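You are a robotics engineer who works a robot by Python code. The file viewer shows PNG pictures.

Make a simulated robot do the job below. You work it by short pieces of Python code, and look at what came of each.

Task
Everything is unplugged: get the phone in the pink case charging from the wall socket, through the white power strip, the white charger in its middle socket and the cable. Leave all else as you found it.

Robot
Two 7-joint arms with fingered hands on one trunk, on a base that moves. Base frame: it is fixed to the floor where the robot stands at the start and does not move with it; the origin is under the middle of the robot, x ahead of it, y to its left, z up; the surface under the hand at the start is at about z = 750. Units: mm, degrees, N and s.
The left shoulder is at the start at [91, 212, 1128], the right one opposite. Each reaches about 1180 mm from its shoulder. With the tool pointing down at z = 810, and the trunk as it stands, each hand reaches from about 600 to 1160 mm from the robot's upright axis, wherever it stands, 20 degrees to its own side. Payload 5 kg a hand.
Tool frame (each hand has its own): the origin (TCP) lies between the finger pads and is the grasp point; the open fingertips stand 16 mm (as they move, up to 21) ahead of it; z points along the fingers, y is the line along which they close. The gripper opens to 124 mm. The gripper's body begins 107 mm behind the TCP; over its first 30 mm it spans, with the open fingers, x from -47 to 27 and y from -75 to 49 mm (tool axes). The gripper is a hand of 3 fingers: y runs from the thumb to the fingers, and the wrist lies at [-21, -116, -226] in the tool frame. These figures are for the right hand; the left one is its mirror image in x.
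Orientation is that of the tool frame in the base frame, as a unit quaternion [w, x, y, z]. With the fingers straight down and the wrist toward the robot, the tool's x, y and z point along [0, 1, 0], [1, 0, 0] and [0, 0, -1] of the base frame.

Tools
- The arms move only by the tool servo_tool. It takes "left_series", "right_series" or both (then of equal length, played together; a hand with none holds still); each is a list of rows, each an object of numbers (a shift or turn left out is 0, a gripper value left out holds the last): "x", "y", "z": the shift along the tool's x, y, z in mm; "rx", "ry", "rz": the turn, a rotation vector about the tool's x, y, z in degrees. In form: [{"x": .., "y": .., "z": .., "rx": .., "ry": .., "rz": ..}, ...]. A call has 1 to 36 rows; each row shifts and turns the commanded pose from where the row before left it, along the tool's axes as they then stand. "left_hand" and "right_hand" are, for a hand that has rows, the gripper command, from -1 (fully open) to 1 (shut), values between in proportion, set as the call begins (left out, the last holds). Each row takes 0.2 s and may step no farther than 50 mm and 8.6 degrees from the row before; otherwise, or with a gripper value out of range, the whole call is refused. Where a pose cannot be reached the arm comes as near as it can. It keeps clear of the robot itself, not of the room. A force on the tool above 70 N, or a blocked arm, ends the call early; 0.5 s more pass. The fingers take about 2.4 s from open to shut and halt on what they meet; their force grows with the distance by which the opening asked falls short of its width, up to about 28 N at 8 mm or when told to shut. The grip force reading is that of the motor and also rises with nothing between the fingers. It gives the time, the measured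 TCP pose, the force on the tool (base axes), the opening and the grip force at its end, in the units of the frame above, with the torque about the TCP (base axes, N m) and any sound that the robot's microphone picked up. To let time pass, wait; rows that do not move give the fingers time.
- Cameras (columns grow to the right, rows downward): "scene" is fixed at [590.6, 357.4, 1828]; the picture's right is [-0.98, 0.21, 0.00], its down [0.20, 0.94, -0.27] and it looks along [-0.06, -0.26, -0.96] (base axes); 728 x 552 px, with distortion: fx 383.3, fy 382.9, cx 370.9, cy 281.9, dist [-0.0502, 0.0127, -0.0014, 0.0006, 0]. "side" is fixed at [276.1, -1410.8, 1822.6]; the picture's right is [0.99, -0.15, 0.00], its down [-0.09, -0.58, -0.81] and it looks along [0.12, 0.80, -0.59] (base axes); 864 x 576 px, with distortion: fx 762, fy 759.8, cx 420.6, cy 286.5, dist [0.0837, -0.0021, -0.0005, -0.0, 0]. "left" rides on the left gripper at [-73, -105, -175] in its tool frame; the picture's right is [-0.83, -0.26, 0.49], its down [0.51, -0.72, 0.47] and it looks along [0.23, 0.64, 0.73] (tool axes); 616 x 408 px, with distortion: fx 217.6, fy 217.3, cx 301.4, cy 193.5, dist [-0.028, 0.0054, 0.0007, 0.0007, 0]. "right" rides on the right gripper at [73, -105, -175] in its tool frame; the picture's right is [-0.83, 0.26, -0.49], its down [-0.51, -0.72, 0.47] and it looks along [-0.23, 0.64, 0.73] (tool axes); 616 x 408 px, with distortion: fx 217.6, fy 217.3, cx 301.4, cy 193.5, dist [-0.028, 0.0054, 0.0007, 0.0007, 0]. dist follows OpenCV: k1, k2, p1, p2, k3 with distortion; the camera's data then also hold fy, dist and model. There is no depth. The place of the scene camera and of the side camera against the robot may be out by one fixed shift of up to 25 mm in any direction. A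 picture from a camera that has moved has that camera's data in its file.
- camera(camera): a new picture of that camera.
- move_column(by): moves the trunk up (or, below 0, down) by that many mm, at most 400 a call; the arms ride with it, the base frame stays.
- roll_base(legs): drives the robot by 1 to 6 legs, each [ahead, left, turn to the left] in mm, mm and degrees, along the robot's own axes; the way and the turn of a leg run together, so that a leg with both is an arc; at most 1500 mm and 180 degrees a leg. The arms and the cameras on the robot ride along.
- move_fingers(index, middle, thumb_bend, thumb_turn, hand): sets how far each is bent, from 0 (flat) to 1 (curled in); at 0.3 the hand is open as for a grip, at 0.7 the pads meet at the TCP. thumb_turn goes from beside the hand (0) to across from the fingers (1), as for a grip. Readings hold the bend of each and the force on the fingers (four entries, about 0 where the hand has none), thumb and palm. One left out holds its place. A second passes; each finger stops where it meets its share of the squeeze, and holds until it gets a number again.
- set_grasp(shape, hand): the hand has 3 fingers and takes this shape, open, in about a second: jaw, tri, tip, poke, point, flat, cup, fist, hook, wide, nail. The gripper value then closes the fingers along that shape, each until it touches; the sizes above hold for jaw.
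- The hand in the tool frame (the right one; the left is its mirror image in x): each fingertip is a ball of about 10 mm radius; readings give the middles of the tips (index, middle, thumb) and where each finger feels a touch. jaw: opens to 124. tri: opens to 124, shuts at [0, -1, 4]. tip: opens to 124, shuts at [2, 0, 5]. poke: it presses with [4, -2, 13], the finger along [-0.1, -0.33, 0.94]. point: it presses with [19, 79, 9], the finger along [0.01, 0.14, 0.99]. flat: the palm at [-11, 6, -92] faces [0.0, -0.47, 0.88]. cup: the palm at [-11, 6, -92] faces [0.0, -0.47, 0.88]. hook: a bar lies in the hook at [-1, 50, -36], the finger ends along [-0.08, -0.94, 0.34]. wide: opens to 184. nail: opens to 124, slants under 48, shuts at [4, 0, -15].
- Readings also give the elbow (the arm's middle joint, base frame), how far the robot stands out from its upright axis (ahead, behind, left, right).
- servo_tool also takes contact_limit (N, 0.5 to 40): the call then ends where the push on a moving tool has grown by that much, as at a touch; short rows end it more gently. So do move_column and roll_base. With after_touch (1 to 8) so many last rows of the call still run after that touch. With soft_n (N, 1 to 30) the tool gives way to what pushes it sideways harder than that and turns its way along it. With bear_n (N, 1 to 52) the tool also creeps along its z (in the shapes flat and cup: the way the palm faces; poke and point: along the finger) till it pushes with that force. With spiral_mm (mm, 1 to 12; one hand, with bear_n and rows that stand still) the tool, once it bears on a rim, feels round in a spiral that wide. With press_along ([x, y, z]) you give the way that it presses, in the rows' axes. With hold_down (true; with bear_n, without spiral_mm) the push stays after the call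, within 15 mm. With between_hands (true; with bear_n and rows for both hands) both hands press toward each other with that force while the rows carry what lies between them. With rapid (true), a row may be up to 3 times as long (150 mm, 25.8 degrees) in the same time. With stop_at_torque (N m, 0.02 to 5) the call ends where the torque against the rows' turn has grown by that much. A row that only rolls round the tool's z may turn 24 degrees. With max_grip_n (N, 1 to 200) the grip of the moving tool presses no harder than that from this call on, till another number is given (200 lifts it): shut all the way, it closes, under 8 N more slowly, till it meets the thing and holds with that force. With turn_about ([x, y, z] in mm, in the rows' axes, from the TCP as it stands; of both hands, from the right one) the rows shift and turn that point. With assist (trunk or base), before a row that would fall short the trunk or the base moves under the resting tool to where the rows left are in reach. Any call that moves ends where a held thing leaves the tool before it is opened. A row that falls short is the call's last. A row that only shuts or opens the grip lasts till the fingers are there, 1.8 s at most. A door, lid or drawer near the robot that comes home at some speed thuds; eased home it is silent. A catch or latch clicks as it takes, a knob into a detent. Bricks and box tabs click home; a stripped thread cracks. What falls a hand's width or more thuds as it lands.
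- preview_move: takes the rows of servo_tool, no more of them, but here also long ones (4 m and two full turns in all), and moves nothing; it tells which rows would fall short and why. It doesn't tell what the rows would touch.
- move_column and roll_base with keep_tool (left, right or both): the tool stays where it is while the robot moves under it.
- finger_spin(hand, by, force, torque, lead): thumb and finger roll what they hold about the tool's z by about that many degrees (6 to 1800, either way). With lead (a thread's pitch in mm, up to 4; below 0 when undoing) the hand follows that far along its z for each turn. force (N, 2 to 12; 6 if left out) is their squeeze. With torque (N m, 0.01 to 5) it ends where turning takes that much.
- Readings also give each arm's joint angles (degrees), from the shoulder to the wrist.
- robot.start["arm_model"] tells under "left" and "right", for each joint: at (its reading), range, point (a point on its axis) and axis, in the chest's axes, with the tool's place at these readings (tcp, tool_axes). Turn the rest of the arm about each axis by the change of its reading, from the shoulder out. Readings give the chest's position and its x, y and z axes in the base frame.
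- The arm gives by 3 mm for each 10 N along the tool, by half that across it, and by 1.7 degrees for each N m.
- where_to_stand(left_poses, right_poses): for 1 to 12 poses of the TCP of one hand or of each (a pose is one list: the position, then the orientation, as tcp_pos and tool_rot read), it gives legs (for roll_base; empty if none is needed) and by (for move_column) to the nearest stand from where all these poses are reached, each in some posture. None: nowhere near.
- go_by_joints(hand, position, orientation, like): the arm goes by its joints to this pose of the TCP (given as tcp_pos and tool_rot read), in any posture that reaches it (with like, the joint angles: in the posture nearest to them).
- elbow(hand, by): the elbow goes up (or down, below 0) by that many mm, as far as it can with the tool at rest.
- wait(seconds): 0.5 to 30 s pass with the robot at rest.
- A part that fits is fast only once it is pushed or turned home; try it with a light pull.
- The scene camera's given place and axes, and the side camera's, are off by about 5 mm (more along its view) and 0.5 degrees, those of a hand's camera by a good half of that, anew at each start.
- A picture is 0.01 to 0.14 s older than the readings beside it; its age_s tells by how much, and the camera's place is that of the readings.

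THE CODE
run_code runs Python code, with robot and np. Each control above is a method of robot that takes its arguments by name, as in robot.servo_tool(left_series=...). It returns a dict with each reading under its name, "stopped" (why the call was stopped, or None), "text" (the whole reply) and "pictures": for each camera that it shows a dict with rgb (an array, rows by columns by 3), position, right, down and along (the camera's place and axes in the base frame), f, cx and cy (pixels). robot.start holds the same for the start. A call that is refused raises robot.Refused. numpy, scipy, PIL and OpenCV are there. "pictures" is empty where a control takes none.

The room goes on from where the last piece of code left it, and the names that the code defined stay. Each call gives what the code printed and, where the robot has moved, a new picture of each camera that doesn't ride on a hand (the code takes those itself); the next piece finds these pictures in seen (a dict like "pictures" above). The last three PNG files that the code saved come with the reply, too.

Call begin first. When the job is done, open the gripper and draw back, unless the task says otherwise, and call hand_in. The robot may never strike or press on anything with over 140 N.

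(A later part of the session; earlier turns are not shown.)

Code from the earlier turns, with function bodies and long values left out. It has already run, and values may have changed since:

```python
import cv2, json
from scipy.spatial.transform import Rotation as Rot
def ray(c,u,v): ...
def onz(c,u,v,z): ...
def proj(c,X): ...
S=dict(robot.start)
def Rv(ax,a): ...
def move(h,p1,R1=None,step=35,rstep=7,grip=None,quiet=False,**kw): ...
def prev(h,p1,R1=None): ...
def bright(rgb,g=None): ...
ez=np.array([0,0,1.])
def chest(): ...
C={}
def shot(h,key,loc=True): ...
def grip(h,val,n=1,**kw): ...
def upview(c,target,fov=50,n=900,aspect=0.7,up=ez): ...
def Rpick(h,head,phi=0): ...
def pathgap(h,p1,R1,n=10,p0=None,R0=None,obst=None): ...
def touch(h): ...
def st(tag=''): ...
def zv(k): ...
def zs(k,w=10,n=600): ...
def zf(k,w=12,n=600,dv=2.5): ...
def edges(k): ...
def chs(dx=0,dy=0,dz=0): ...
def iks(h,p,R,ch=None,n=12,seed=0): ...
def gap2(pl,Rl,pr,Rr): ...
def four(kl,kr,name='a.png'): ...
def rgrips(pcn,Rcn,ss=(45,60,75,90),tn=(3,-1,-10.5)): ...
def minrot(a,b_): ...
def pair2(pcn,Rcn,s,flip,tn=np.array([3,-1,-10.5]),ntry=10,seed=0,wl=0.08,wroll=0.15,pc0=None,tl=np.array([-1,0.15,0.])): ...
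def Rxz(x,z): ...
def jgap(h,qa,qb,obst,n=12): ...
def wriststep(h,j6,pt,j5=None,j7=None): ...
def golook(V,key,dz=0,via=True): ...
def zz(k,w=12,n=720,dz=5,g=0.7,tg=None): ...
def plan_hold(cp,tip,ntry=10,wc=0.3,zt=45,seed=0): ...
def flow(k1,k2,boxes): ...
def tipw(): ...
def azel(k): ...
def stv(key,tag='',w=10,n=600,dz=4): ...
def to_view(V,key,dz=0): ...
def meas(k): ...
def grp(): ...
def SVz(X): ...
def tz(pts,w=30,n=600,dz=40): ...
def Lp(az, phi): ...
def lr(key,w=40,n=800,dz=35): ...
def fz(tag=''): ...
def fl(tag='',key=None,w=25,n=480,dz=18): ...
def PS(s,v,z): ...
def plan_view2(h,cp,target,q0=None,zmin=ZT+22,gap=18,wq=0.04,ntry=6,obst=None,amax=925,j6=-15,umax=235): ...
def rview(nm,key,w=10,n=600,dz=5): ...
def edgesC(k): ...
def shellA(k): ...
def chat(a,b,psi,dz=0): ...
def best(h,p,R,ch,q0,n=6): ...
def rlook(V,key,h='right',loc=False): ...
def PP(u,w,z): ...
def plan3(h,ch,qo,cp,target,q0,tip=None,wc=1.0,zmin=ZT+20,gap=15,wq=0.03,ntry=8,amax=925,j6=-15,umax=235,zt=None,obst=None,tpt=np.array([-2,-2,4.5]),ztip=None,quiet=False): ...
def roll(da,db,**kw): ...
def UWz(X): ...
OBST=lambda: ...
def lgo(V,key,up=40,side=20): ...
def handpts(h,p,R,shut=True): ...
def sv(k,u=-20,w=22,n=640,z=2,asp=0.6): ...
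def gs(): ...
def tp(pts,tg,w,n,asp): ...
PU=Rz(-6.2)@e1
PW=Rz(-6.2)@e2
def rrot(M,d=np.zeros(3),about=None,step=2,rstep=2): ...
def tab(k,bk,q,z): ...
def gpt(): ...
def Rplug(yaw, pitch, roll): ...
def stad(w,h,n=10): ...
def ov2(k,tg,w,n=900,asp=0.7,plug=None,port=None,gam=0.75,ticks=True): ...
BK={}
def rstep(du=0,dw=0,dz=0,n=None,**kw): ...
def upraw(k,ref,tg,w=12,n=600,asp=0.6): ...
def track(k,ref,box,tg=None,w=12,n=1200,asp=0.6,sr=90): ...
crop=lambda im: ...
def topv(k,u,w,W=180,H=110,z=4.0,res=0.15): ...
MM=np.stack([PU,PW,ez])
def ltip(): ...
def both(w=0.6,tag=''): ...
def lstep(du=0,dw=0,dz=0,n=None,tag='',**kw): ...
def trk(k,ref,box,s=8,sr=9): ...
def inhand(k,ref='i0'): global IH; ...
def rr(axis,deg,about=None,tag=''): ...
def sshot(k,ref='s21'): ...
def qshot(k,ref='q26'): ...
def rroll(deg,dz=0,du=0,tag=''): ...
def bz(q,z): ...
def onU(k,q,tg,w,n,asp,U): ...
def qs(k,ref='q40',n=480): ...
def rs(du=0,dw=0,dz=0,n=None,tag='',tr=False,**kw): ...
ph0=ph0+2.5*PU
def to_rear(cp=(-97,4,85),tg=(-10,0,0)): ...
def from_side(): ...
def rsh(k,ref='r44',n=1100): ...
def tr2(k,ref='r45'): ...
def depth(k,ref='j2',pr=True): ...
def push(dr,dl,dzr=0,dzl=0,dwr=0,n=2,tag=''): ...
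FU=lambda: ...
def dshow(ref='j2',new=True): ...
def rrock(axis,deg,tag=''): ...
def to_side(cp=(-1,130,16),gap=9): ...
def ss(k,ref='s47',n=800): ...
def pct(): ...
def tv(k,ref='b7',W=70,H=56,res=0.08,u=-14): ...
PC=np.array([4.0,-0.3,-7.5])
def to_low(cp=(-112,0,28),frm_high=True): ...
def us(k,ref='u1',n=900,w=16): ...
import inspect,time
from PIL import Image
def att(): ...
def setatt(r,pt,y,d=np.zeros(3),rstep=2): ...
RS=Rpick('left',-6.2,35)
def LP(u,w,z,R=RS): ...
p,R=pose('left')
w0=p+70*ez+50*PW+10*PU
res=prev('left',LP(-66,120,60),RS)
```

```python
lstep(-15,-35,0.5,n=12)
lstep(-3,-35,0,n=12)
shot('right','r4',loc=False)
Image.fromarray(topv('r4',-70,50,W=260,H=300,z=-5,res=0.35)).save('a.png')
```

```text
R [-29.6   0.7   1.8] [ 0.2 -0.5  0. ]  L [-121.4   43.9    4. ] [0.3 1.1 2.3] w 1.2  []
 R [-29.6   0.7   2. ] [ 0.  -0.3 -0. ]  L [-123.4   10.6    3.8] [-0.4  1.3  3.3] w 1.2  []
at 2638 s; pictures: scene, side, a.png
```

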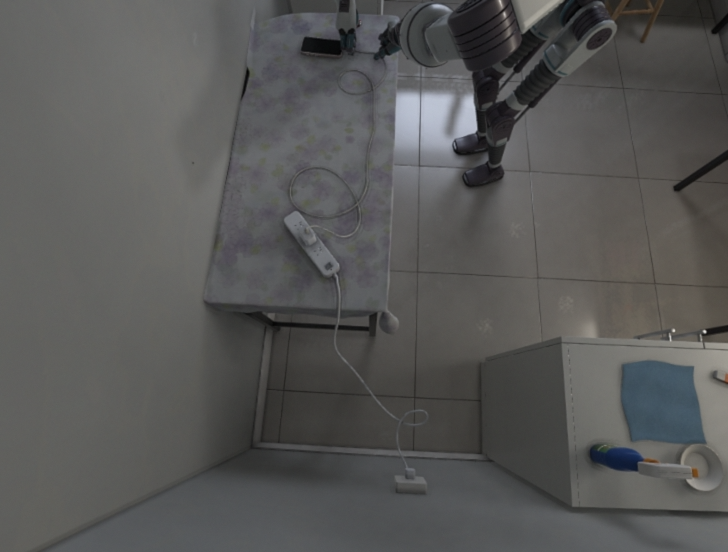

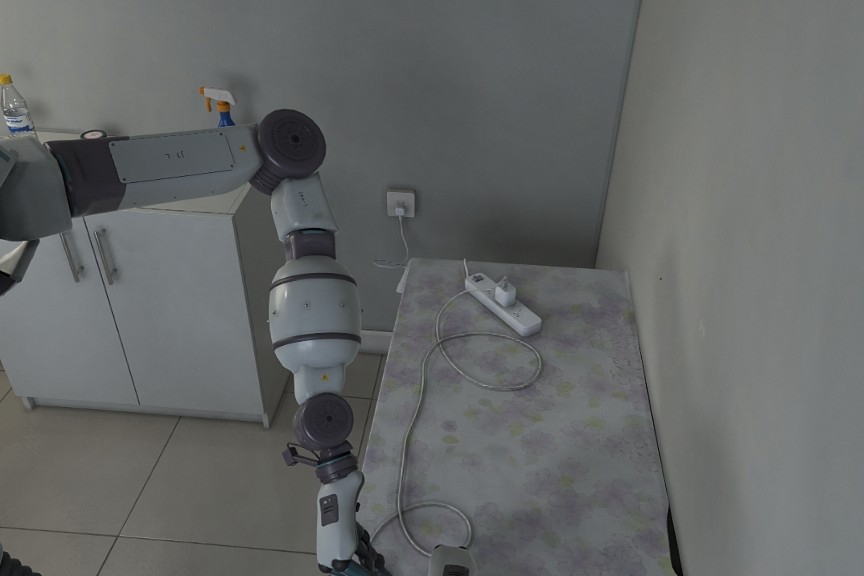

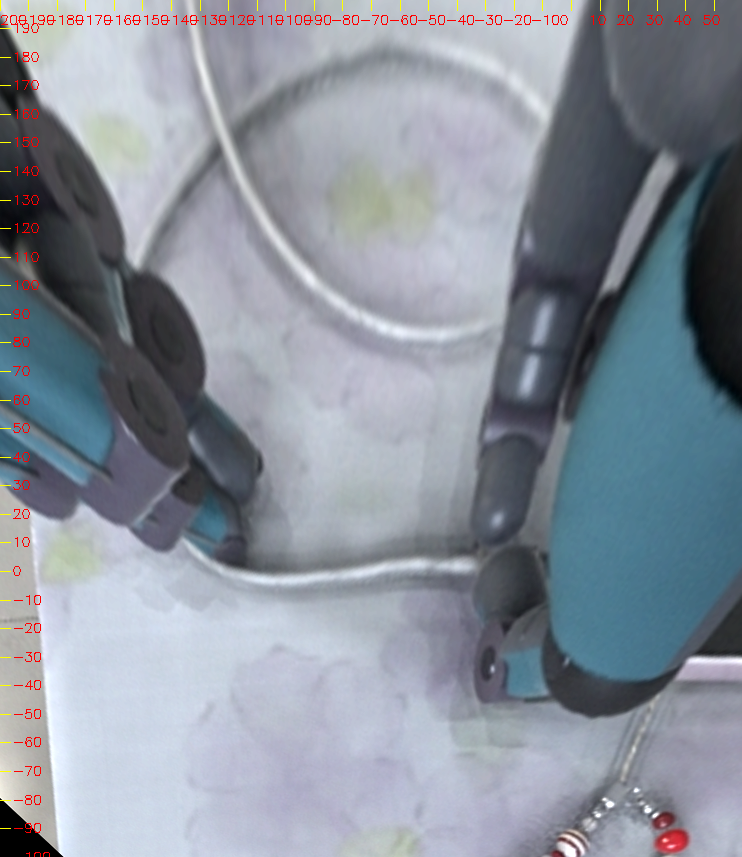

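```python
lstep(0,-7,0,n=4)
lstep(6,10,3,n=4); lstep(5,10,25,n=4)
move('left',LP(-66,120,70),RS,step=25,quiet=True)
shot('right','r5',loc=False)
Image.fromarray(topv('r5',-70,50,W=260,H=300,z=-5,res=0.35)).save('a.png')
V4=plan3('left',chest(),S['right_joint angles'],PP(-112,0,28),PP(-20,0,0),[30,10,-41,94,-71,-51,48],ntry=1,gap=12,j6=-16)
pathgap('left',w0,R); print(UWz(w0),UWz(p), UWz(V4[0]), np.degrees(Rot.from_matrix(R.T@V4[1]).magnitude()))
LOW=(p.copy(),R.copy())
```

```text
R [-29.6   0.8   2. ] [ 0.1 -0.  -0.1]  L [-122.5    4.     4.5] [-0.1  1.6  3.1] w 1.2  []
 R [-29.5   0.8   1.9] [ 0.3 -0.2  0. ]  L [-116.9   12.7    6.6] [ 0.1 -0.1 -0.3] w 1.2  []
 R [-29.5   0.8   1.9] [0.1 0.2 0.1]  L [-112.4   23.9   32.2] [-0.1  0.1  0. ] w 1.2  []
   cost 0 cam [-112.    0.   28.] tcp [ 26. 163.  55.] z [ 0.52  0.7  -0.49] y [ 0.75 -0.11  0.65] q [ 31.  10. -41.  94. -71. -51.  48.] gap 19 uv [503.  83.]
path gap 53 zmin 809 amax 679 rot 99
[ 25.1 223.7 120.4] [ 15.1 173.7  50.4] [ 25.8 163.3  55.3] 4.963397429149973
at 2648 s; pictures: scene, side, a.png
```

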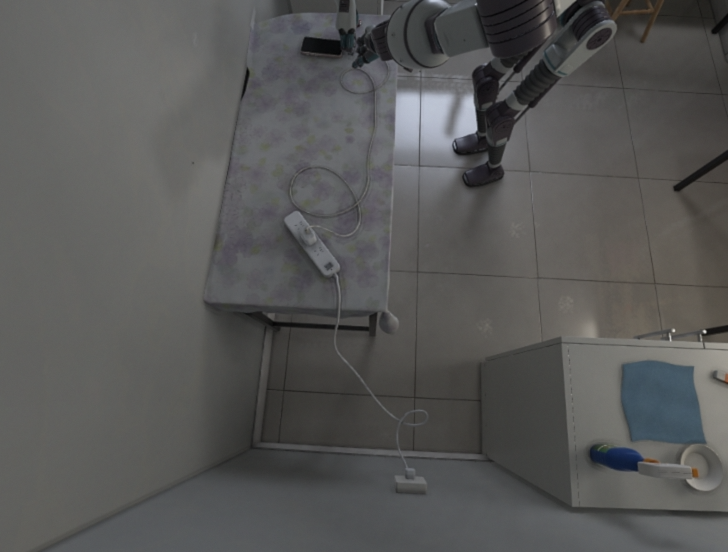

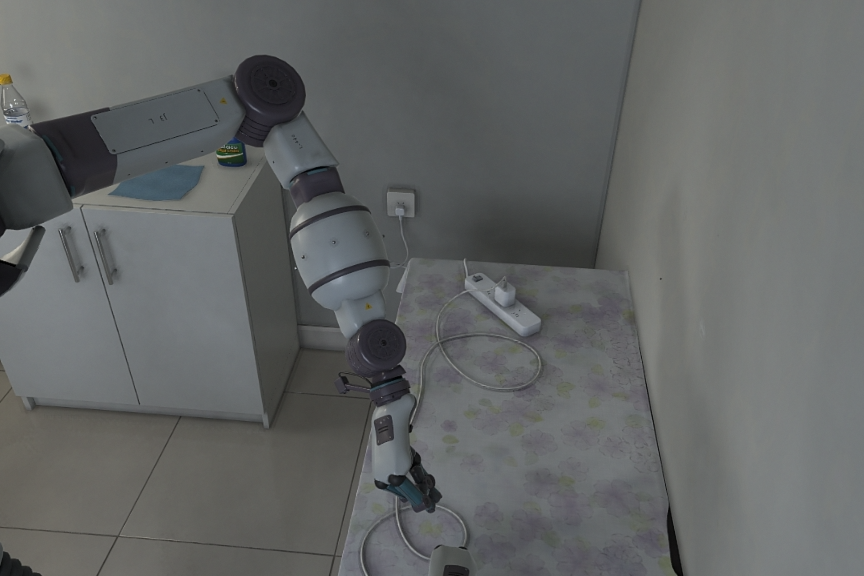

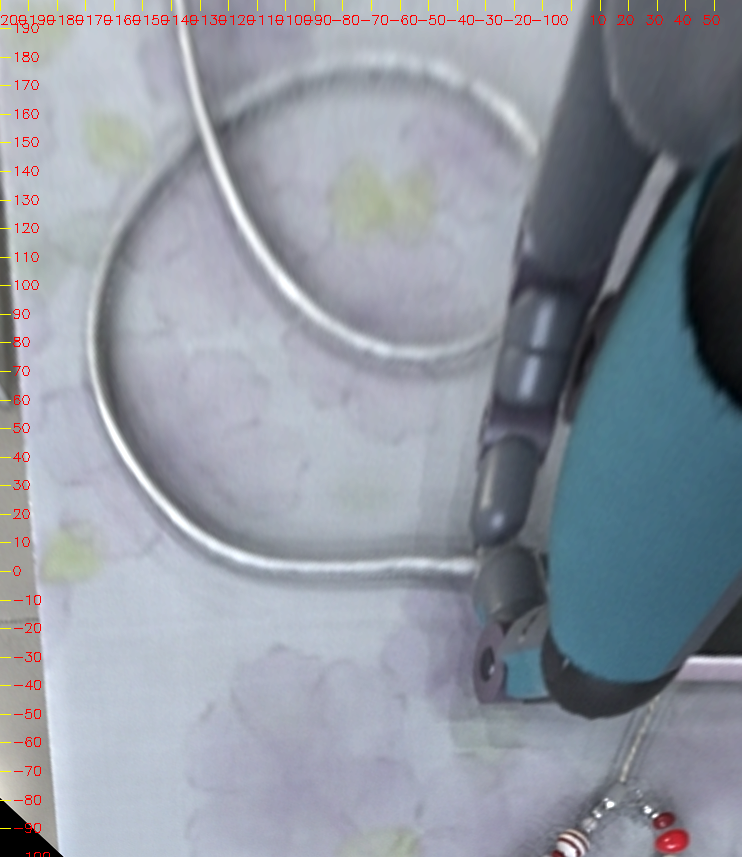

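```python
res=prev('left',w0,LOW[1])
move('left',w0,LOW[1],step=25,rstep=6,quiet=True)
move('left',LOW[0]+15*ez+8*PW,LOW[1],step=20,quiet=True); move('left',LOW[0],LOW[1],step=8); both(); gs()
shot('left','w0',loc=False); print(UWz(C['w0']['position']),UWz(C['u1']['position']))
Image.fromarray(ov2('w0',PP(-22,1,0),16,n=900,asp=0.9,gam=0.6)).save('a.png')
```

```text
every row is in reach
left fingertips at the last pose, as now bent (base frame): [[529.0, -591.0, 875.0], [477.0, -608.0, 911.0], [516.0, -582.0, 868.0]]
left t 2656.5 p [ 495.9 -633.   805.7] y [ 0.72 -0.31  0.62] z [ 0.67  0.54 -0.51] F [0.4, 0.6, 0.1] w 0.0 g 10.2 J [67.5, 24.8, -93.4, 93.6, -39.2, -90.0, 70.1] el [131.7, -302.4, 1010.5] stop None
   err [ 1.   0.8 -1. ] 0.28
 R [-29.5   0.8   1.9] [ 0.   0.1 -0.4]  L [ 25.  175.5  48.6] [-0.2  0.1  0.1] w 1.2  []
  grip 13.3 17.1 13.6 [5.5, 11.1, -14.1] [2.9, -13.9, -15.4] ['right_touch: [[4.4, 4.2, -6.0], -, [0.8, -5.8, -7.7]]']
[-109.1   -1.1   30.6] [-110.2   -1.3   27.8]
at 2657 s; pictures: scene, side, a.png
```

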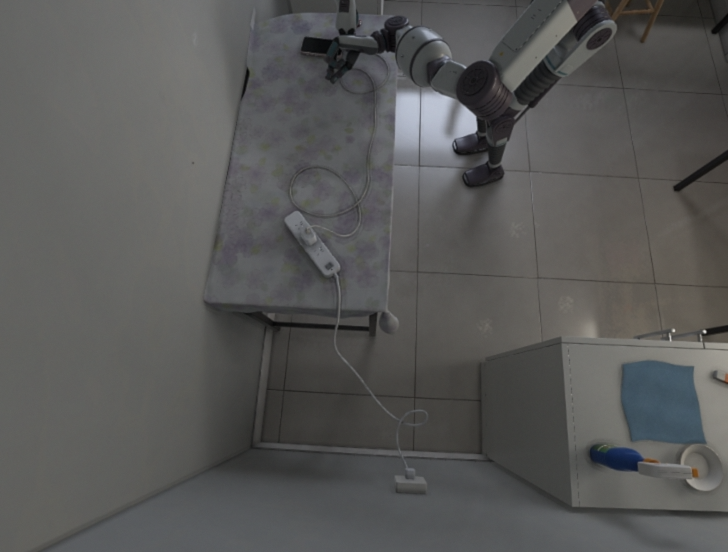

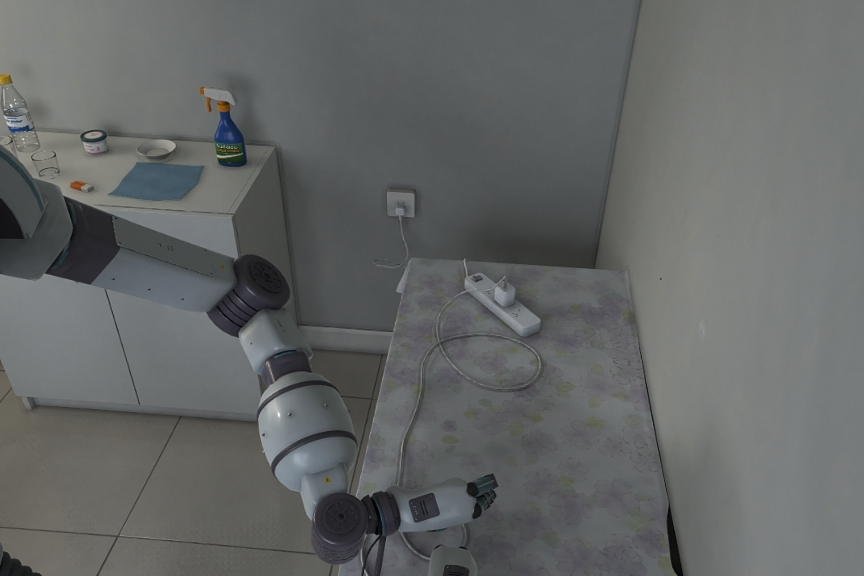

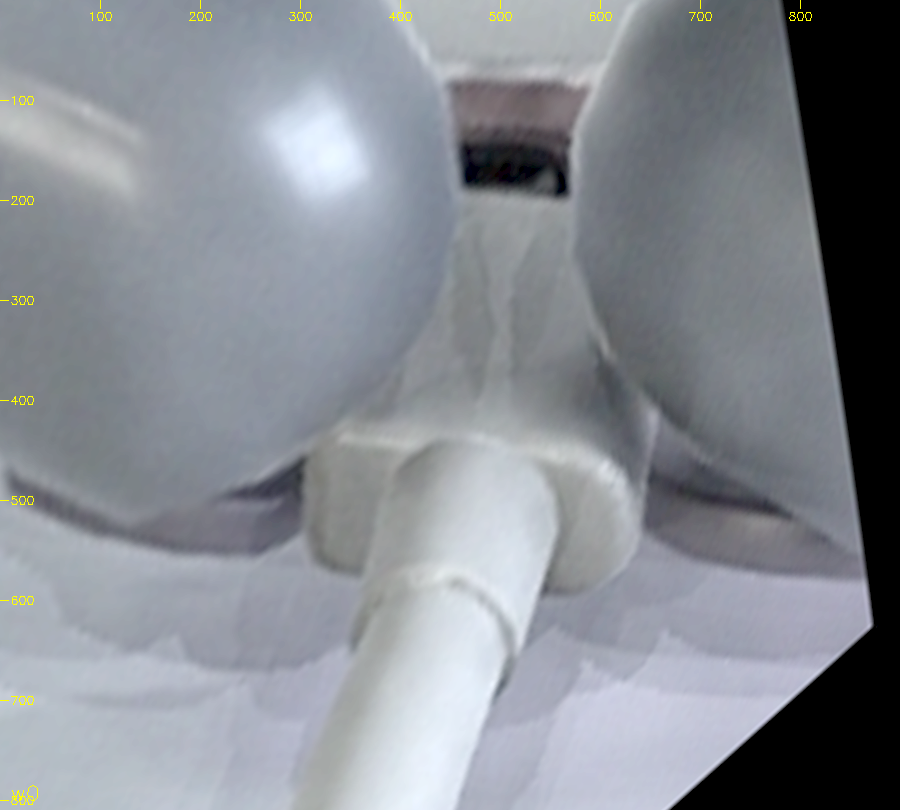

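```python
setatt(3.0,4.0,11.0,d=-3*PU-1.0*ez)
for i in range(8):
    if S['right_mean force'][2]>1.0: break
    rs(0,0,-0.8,n=1)
grip('right',0.73,n=4,max_grip_n=5); both(); gs()
us('w1')
Image.fromarray(ov2('w1',PP(-28,1,-2),18,n=900,asp=0.9,gam=0.6)).save('a.png')
```

```text
R [-31.4   0.9   0.8] [0.2 0.3 0.1]  L [ 25.  175.5  48.6] [ 0.3  0.2 -0.2] w 1.2  []
   hand roll 2.7 pitch(down) 4.5 yaw 10.7
 R [-31.5   0.8  -1. ] [-0.  -0.  -0.1]  L [ 25.  175.5  48.6] [ 0.2  0.  -0.1] w 1.2  []
 R [-31.5   0.8  -1. ] [ 0.   0.4 -0.5]  L [ 25.  175.5  48.6] [-0.3 -0.   0.2] w 1.2  []
 R [-31.4   0.5  -2.3] [ 0.3 -0.2  0.7]  L [ 25.  175.5  48.6] [ 0.1 -0.1  0.2] w 1.3  []
 R [-31.4   0.5  -2.6] [ 0.1 -0.2  1.7]  L [ 24.9 175.5  48.5] [ 0.2 -0.   0.3] w 1.3  []
 R [-31.5   1.2  -3.3] [0.2 0.  0.3]  L [ 25.  175.5  48.6] [ 0.  -0.2  0.3] w 16.9  []
  grip 0.0 0.0 0.0 [4.4, 17.6, -13.5] [3.8, -19.5, -16.6] []
at 2669 s; pictures: scene, side, a.png
```

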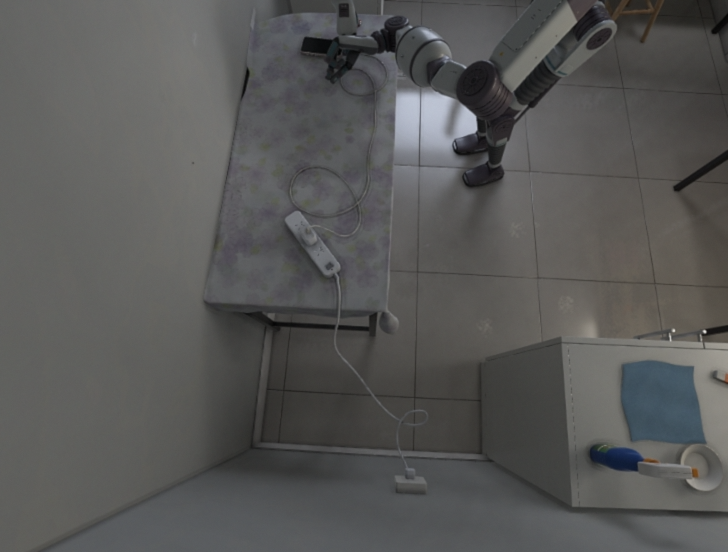

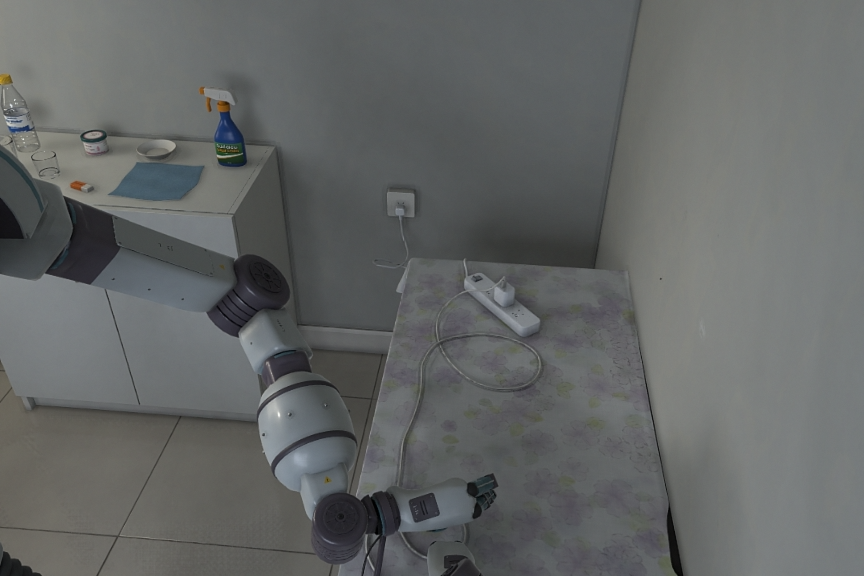

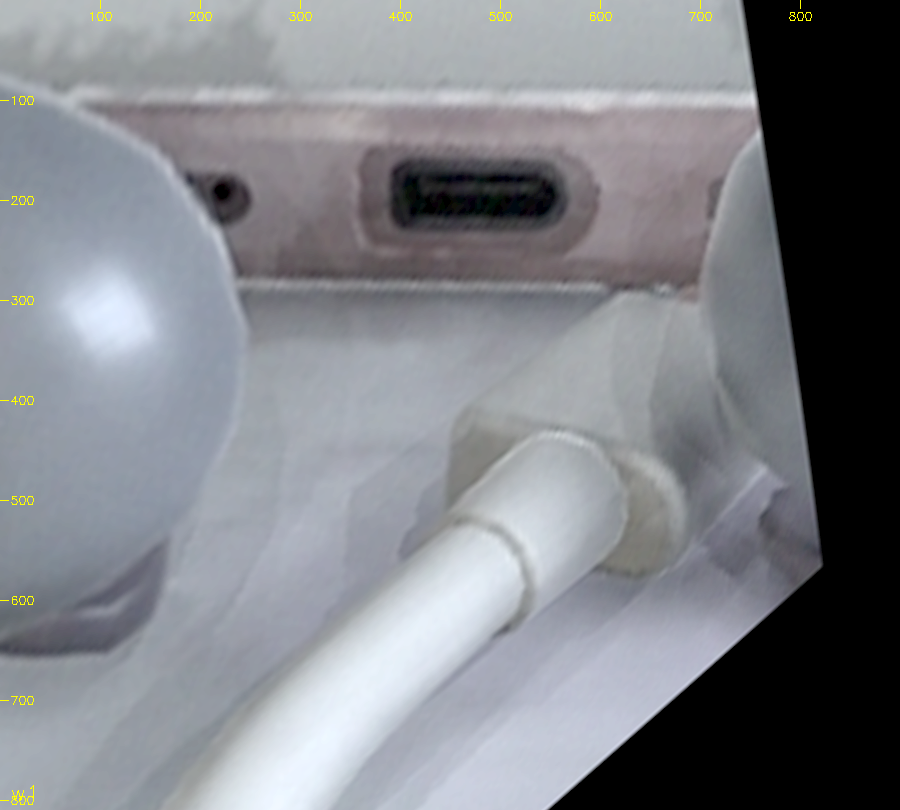

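```python
rs(0,-2,3,n=3); rs(0,0,12,n=4)
us('w2'); shot('right','r6',loc=False)
a=ov2('w2',PP(-28,-3,-2),20,n=900,asp=0.9,gam=0.6)
Image.fromarray(a).save('a.png')
Image.fromarray(topv('r6',-50,10,W=160,H=140,z=-3,res=0.2)).save('b.png')
```

```text
R [-31.3  -1.3   0.6] [-0.   0.2 -0.1]  L [ 25.  175.5  48.6] [-0.1  0.  -0.2] w 16.9  []
 R [-32.   -1.7  11.7] [-0.4 -0.   0. ]  L [ 25.  175.5  48.6] [-0.1 -0.  -0.1] w 16.9  []
at 2676 s; pictures: scene, side, a.png, b.png
```

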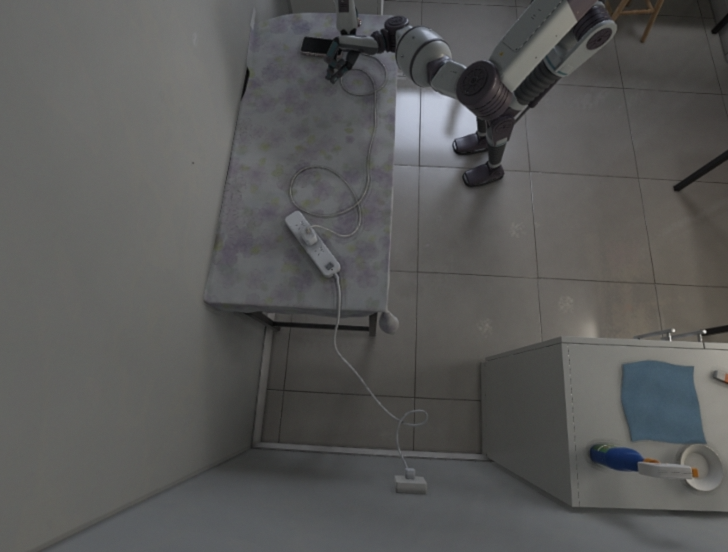

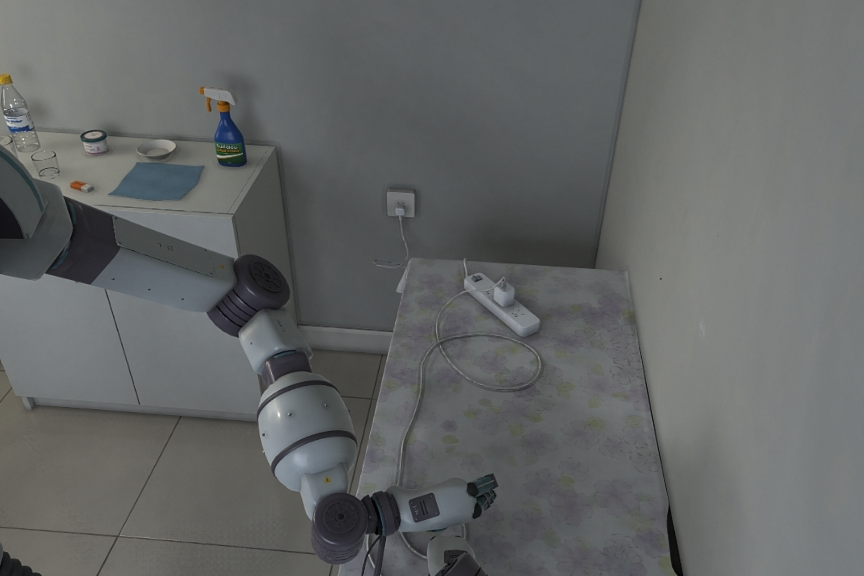

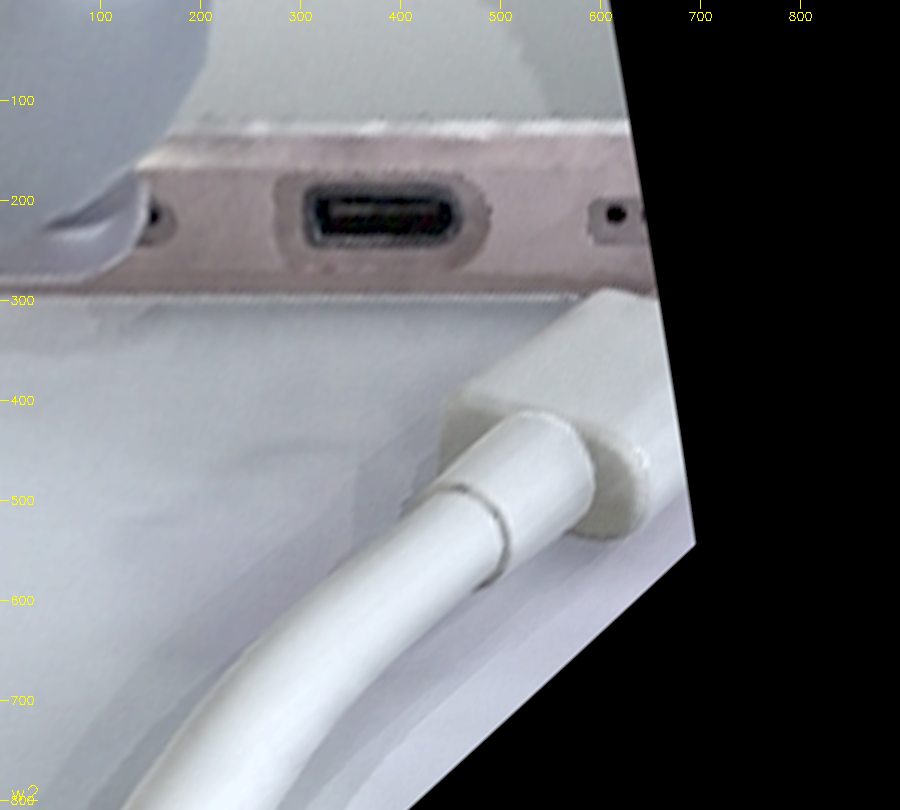

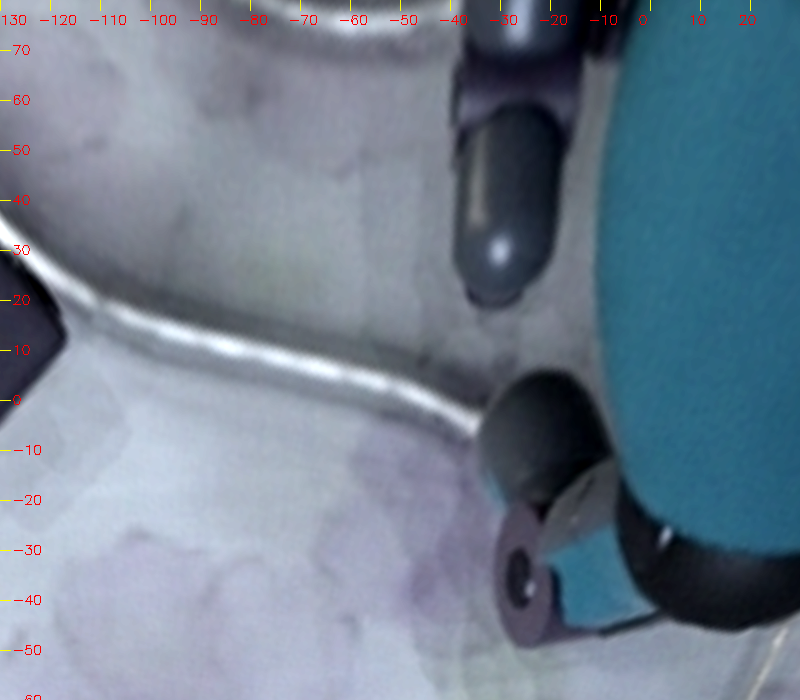

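```python
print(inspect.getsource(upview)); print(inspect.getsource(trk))
def camfix(k,ref='u1',img_ref='v2'):
    # shift the reference camera pose so the port sits where it did in img_ref
    c=C[ref]; q=np.ravel(proj(c,PP(2,0.5,0))); box=[int(q[0]-16),int(q[1]-16),int(q[0]+16),int(q[1]+16)]
    d,mx=trk(k,img_ref,box,sr=14); r=np.ravel(ray(c,*(q+d))[-1]) if isinstance(ray(c,*(q+d)),tuple) else np.ravel(ray(c,*(q+d)))
    X=c['position']+r*((2-UWz(c['position'])[0])/(r@PU)); sh=PP(2,0.5,0)-X
    print('port px',q,d,mx,'shift',MM@sh); return dict(c,position=c['position']+sh)
C['u2']=camfix('w2'); C['w2']=dict(C['u2'],rgb=C['w2']['rgb'])
to,back=BK['w2']
for nm,(x,y),z in [('rear c',(542,468),-4.1),('relief end',(462,538),-4.2),('front TL',(605,290),-1.3),('rear TL',(478,385),-1.3)]:
    uv=np.ravel(back(x,y)); print(nm,UWz(np.ravel(onz(C['w2'],*uv,ph0[2]+z))))
```

```text
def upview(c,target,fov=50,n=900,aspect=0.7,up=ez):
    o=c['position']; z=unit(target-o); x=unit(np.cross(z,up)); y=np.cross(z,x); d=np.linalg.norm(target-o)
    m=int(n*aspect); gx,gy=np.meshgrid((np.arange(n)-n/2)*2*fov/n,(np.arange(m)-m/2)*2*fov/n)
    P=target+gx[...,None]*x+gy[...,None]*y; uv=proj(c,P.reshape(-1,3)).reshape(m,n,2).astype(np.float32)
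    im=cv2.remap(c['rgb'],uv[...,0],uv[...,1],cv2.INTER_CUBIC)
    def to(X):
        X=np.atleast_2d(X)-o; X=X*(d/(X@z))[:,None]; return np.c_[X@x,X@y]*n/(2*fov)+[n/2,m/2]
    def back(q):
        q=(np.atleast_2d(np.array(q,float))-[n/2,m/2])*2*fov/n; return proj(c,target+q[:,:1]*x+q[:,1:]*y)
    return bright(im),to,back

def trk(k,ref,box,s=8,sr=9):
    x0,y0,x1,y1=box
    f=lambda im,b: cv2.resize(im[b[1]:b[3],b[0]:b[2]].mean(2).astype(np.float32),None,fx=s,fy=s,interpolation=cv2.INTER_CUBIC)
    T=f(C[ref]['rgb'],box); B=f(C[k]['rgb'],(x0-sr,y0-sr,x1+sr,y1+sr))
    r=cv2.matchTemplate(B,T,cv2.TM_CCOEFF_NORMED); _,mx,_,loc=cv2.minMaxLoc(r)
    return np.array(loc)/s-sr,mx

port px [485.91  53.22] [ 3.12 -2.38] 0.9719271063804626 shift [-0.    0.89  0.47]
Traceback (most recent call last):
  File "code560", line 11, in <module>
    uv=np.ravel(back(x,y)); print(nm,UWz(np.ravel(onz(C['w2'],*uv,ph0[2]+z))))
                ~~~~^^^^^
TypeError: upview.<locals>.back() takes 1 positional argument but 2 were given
at 2676 s; pictures: none, as the robot has not moved
```

```python
for nm,(x,y),z in [('rear c',(542,468),-4.1),('relief end',(462,538),-4.2),('front TL',(605,290),-1.3),('rear TL',(478,385),-1.3),('port',(385,215),0)]:
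    uv=np.ravel(back((x,y))); print(nm,UWz(np.ravel(onz(C['w2'],*uv,ph0[2]+z))))
us.__defaults__=('u2',900,16)
```

```text
rear c [-29.2  -6.2  -4.1]
relief end [-36.6  -2.4  -4.2]
front TL [-11.  -10.6  -1.3]
rear TL [-26.   -3.4  -1.3]
port [-0.1  1.1  0. ]
at 2676 s; pictures: none, as the robot has not moved
```

```python
T=Rv(ez,-26)@Rv(PU,0.5)@Rpick('right',-11.5)
pt=PP(-35.0,-3.2,6)-T@PC
pathgap('right',pt,T)
move('right',pt,T,step=4,rstep=4,quiet=True); both(); att()
tg=PP(-35.0,-3.0,-1.5)-pct(); rs(*(MM@tg),n=5)
us('w3')
Image.fromarray(ov2('w3',PP(-30,-1,-2),20,n=900,asp=0.9,gam=0.6)).save('a.png')
```

```text
path gap 9 zmin 733 amax 656 rot 37
 R [-34.1  -3.1   5.9] [ 0.3 -0.1 -0.3]  L [ 25.  175.5  49.4] [-0.1  0.1 -0.2] w 16.9  []
   hand roll 0.4 pitch(down) -0.3 yaw -25.6
 R [-34.8  -2.2  -0.3] [ 0.  -0.1  0.1]  L [ 25.  175.6  49.4] [-0.2 -0.1  0.2] w 16.9  []
at 2684 s; pictures: scene, side, a.png
```

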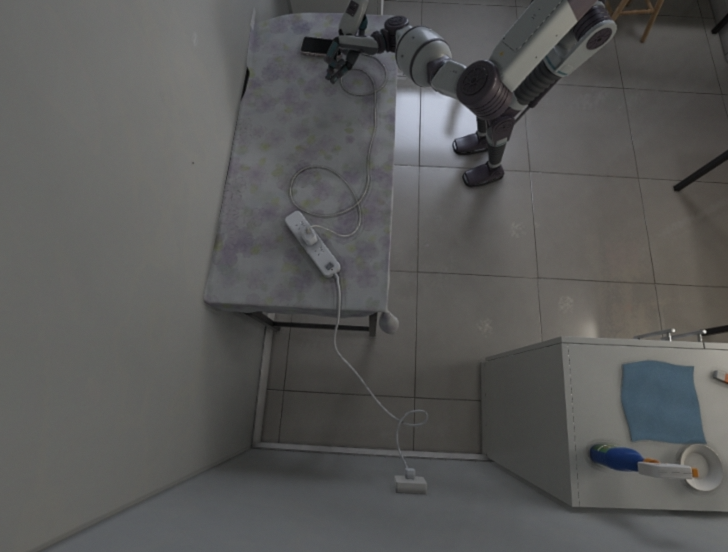

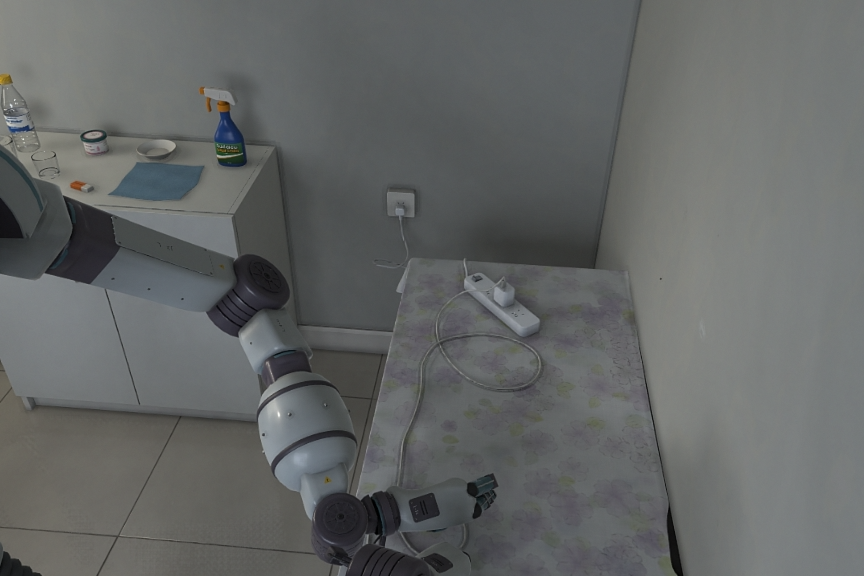

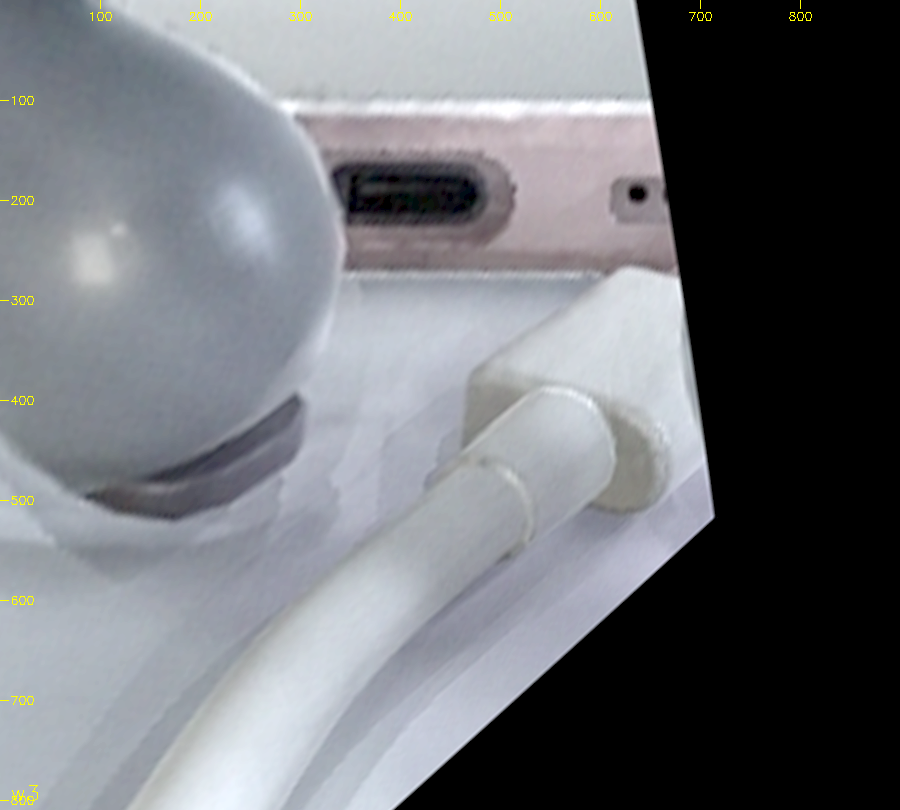

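```python
for i in range(8):
    if S['right_mean force'][2]>1.5: break
    rs(0,0,-0.8,n=1)
att(); us('w4')
Image.fromarray(ov2('w4',PP(-30,-1,-2),20,n=900,asp=0.9,gam=0.6)).save('a.png')
shot('right','r7',loc=False); Image.fromarray(topv('r7',-40,0,W=120,H=110,z=-3,res=0.15)).save('b.png')
```

```text
R [-34.8  -2.2  -0.3] [0.1 0.2 0.2]  L [ 24.9 175.6  49.4] [-0.  -0.3 -0.2] w 16.9  []
 R [-34.7  -2.5  -1.8] [-0.2 -0.2 -0.1]  L [ 24.9 175.6  49.4] [-0.2  0.1  0.1] w 16.9  []
 R [-36.2  -3.   -3.4] [0.3 0.  0.3]  L [ 24.9 175.6  49.3] [-0.1 -0.1  0.2] w 18.3  []
 R [-34.3  -3.3  -3. ] [ 0.4 -0.   2.5]  L [ 24.8 175.5  49.3] [ 0.1 -0.2 -0. ] w 16.9  []
   hand roll 0.5 pitch(down) -0.3 yaw -25.6
at 2693 s; pictures: scene, side, a.png, b.png
```

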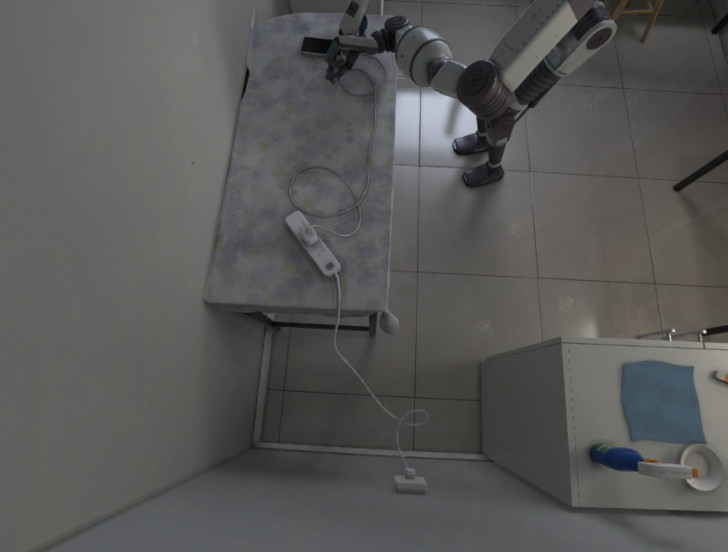

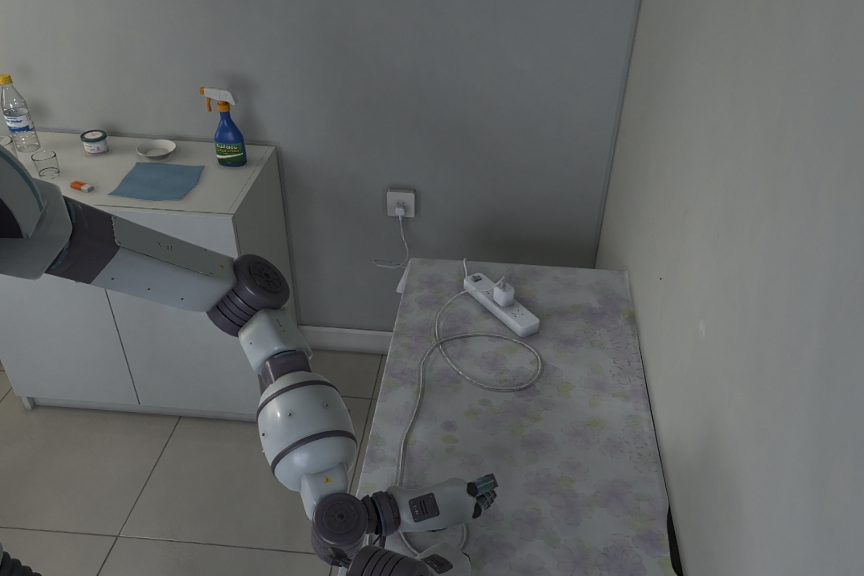

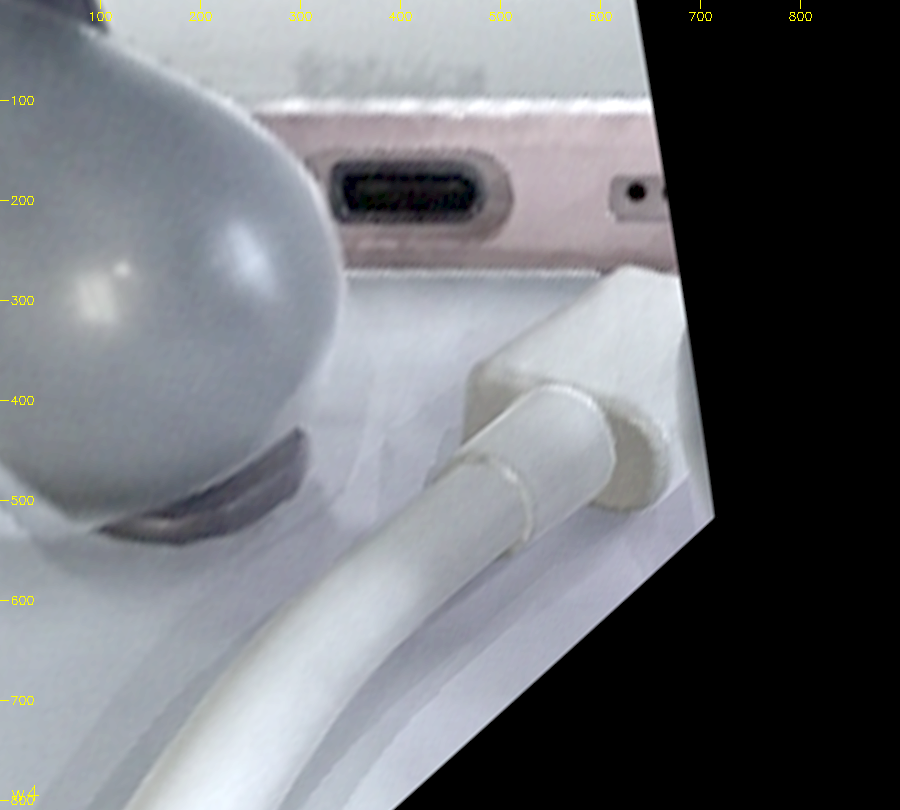

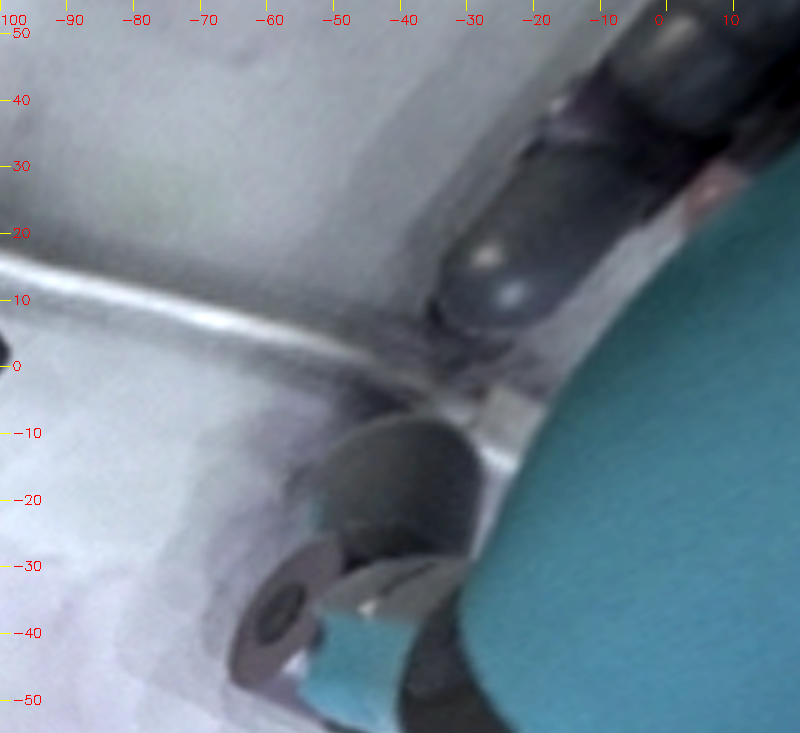

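```python
to,back=BK['w4']; ax=Rv(ez,-26)@PU; lt=Rv(ez,-26)@PW; Rr0=PP(-29.2,-6.2,-4.1)
for nm,(x,y),z in [('nail rear',(185,545),-6.3),('nail front',(303,487),-6.3),('nail mid',(250,522),-6.3),('rear c',(565,445),-4.1)]:
    uv=np.ravel(back((x,y))); X=np.ravel(onz(C['w4'],*uv,ph0[2]+z)); print(nm,UWz(X),((X-Rr0)@ax).round(1),((X-Rr0)@lt).round(1))
X=pct(); print('pct',((X-Rr0)@ax).round(1),((X-Rr0)@lt).round(1))
```

```text
nail rear [-35.4  10.3  -6.3] -12.8 12.1
nail front [-29.2   5.7  -6.3] -5.2 10.7
nail mid [-33.    7.8  -6.3] -9.6 10.9
rear c [-29.6  -6.2  -4.1] -0.3 -0.1
pct -5.9 0.3
at 2693 s; pictures: none, as the robot has not moved
```

```python
rs(0,0,0.8,n=1); d=MM@(3.5*ax-0.5*lt); rs(d[0],d[1],0,n=3)
for i in range(6):
    if S['right_mean force'][2]>1.2: break
    rs(0,0,-0.5,n=1)
us('w5'); a=ov2('w5',PP(-30,-1,-2),20,n=800,asp=0.9,gam=0.6)
grip('right',1,n=6,max_grip_n=5); both(1.0); gs()
us('w6'); b=ov2('w6',PP(-30,-1,-2),20,n=800,asp=0.9,gam=0.6)
Image.fromarray(np.hstack([a,b])).save('a.png')
shot('right','r8',loc=False); Image.fromarray(topv('r8',-40,0,W=120,H=110,z=-3,res=0.15)).save('b.png')
```

```text
R [-35.1  -2.3  -2.5] [ 0.5 -0.7  1.5]  L [ 24.9 175.6  49.5] [ 0.1  0.1 -0.2] w 16.7  []
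 R [-32.9  -4.3  -3.4] [0.  0.3 0.2]  L [ 25.  175.6  49.5] [ 0.4 -0.2 -0.3] w 17.9  []
 R [-32.9  -4.   -3.6] [ 0.8 -0.1  2. ]  L [ 24.8 175.5  49.4] [0.  0.  0.1] w 16.9  []
 R [-32.5  -4.9  -2.1] [-0.3 -0.1  0.8]  L [ 24.9 175.6  49.5] [ 0.  0. -0.] w 0.3  []
  grip 3.2 2.7 4.2 [5.7, 8.1, -15.3] [3.0, -10.9, -16.5] ['right_touch: [[2.3, 0.6, -8.1], -, [0.3, -3.1, -11.2]]']
at 2706 s; pictures: scene, side, a.png, b.png
```

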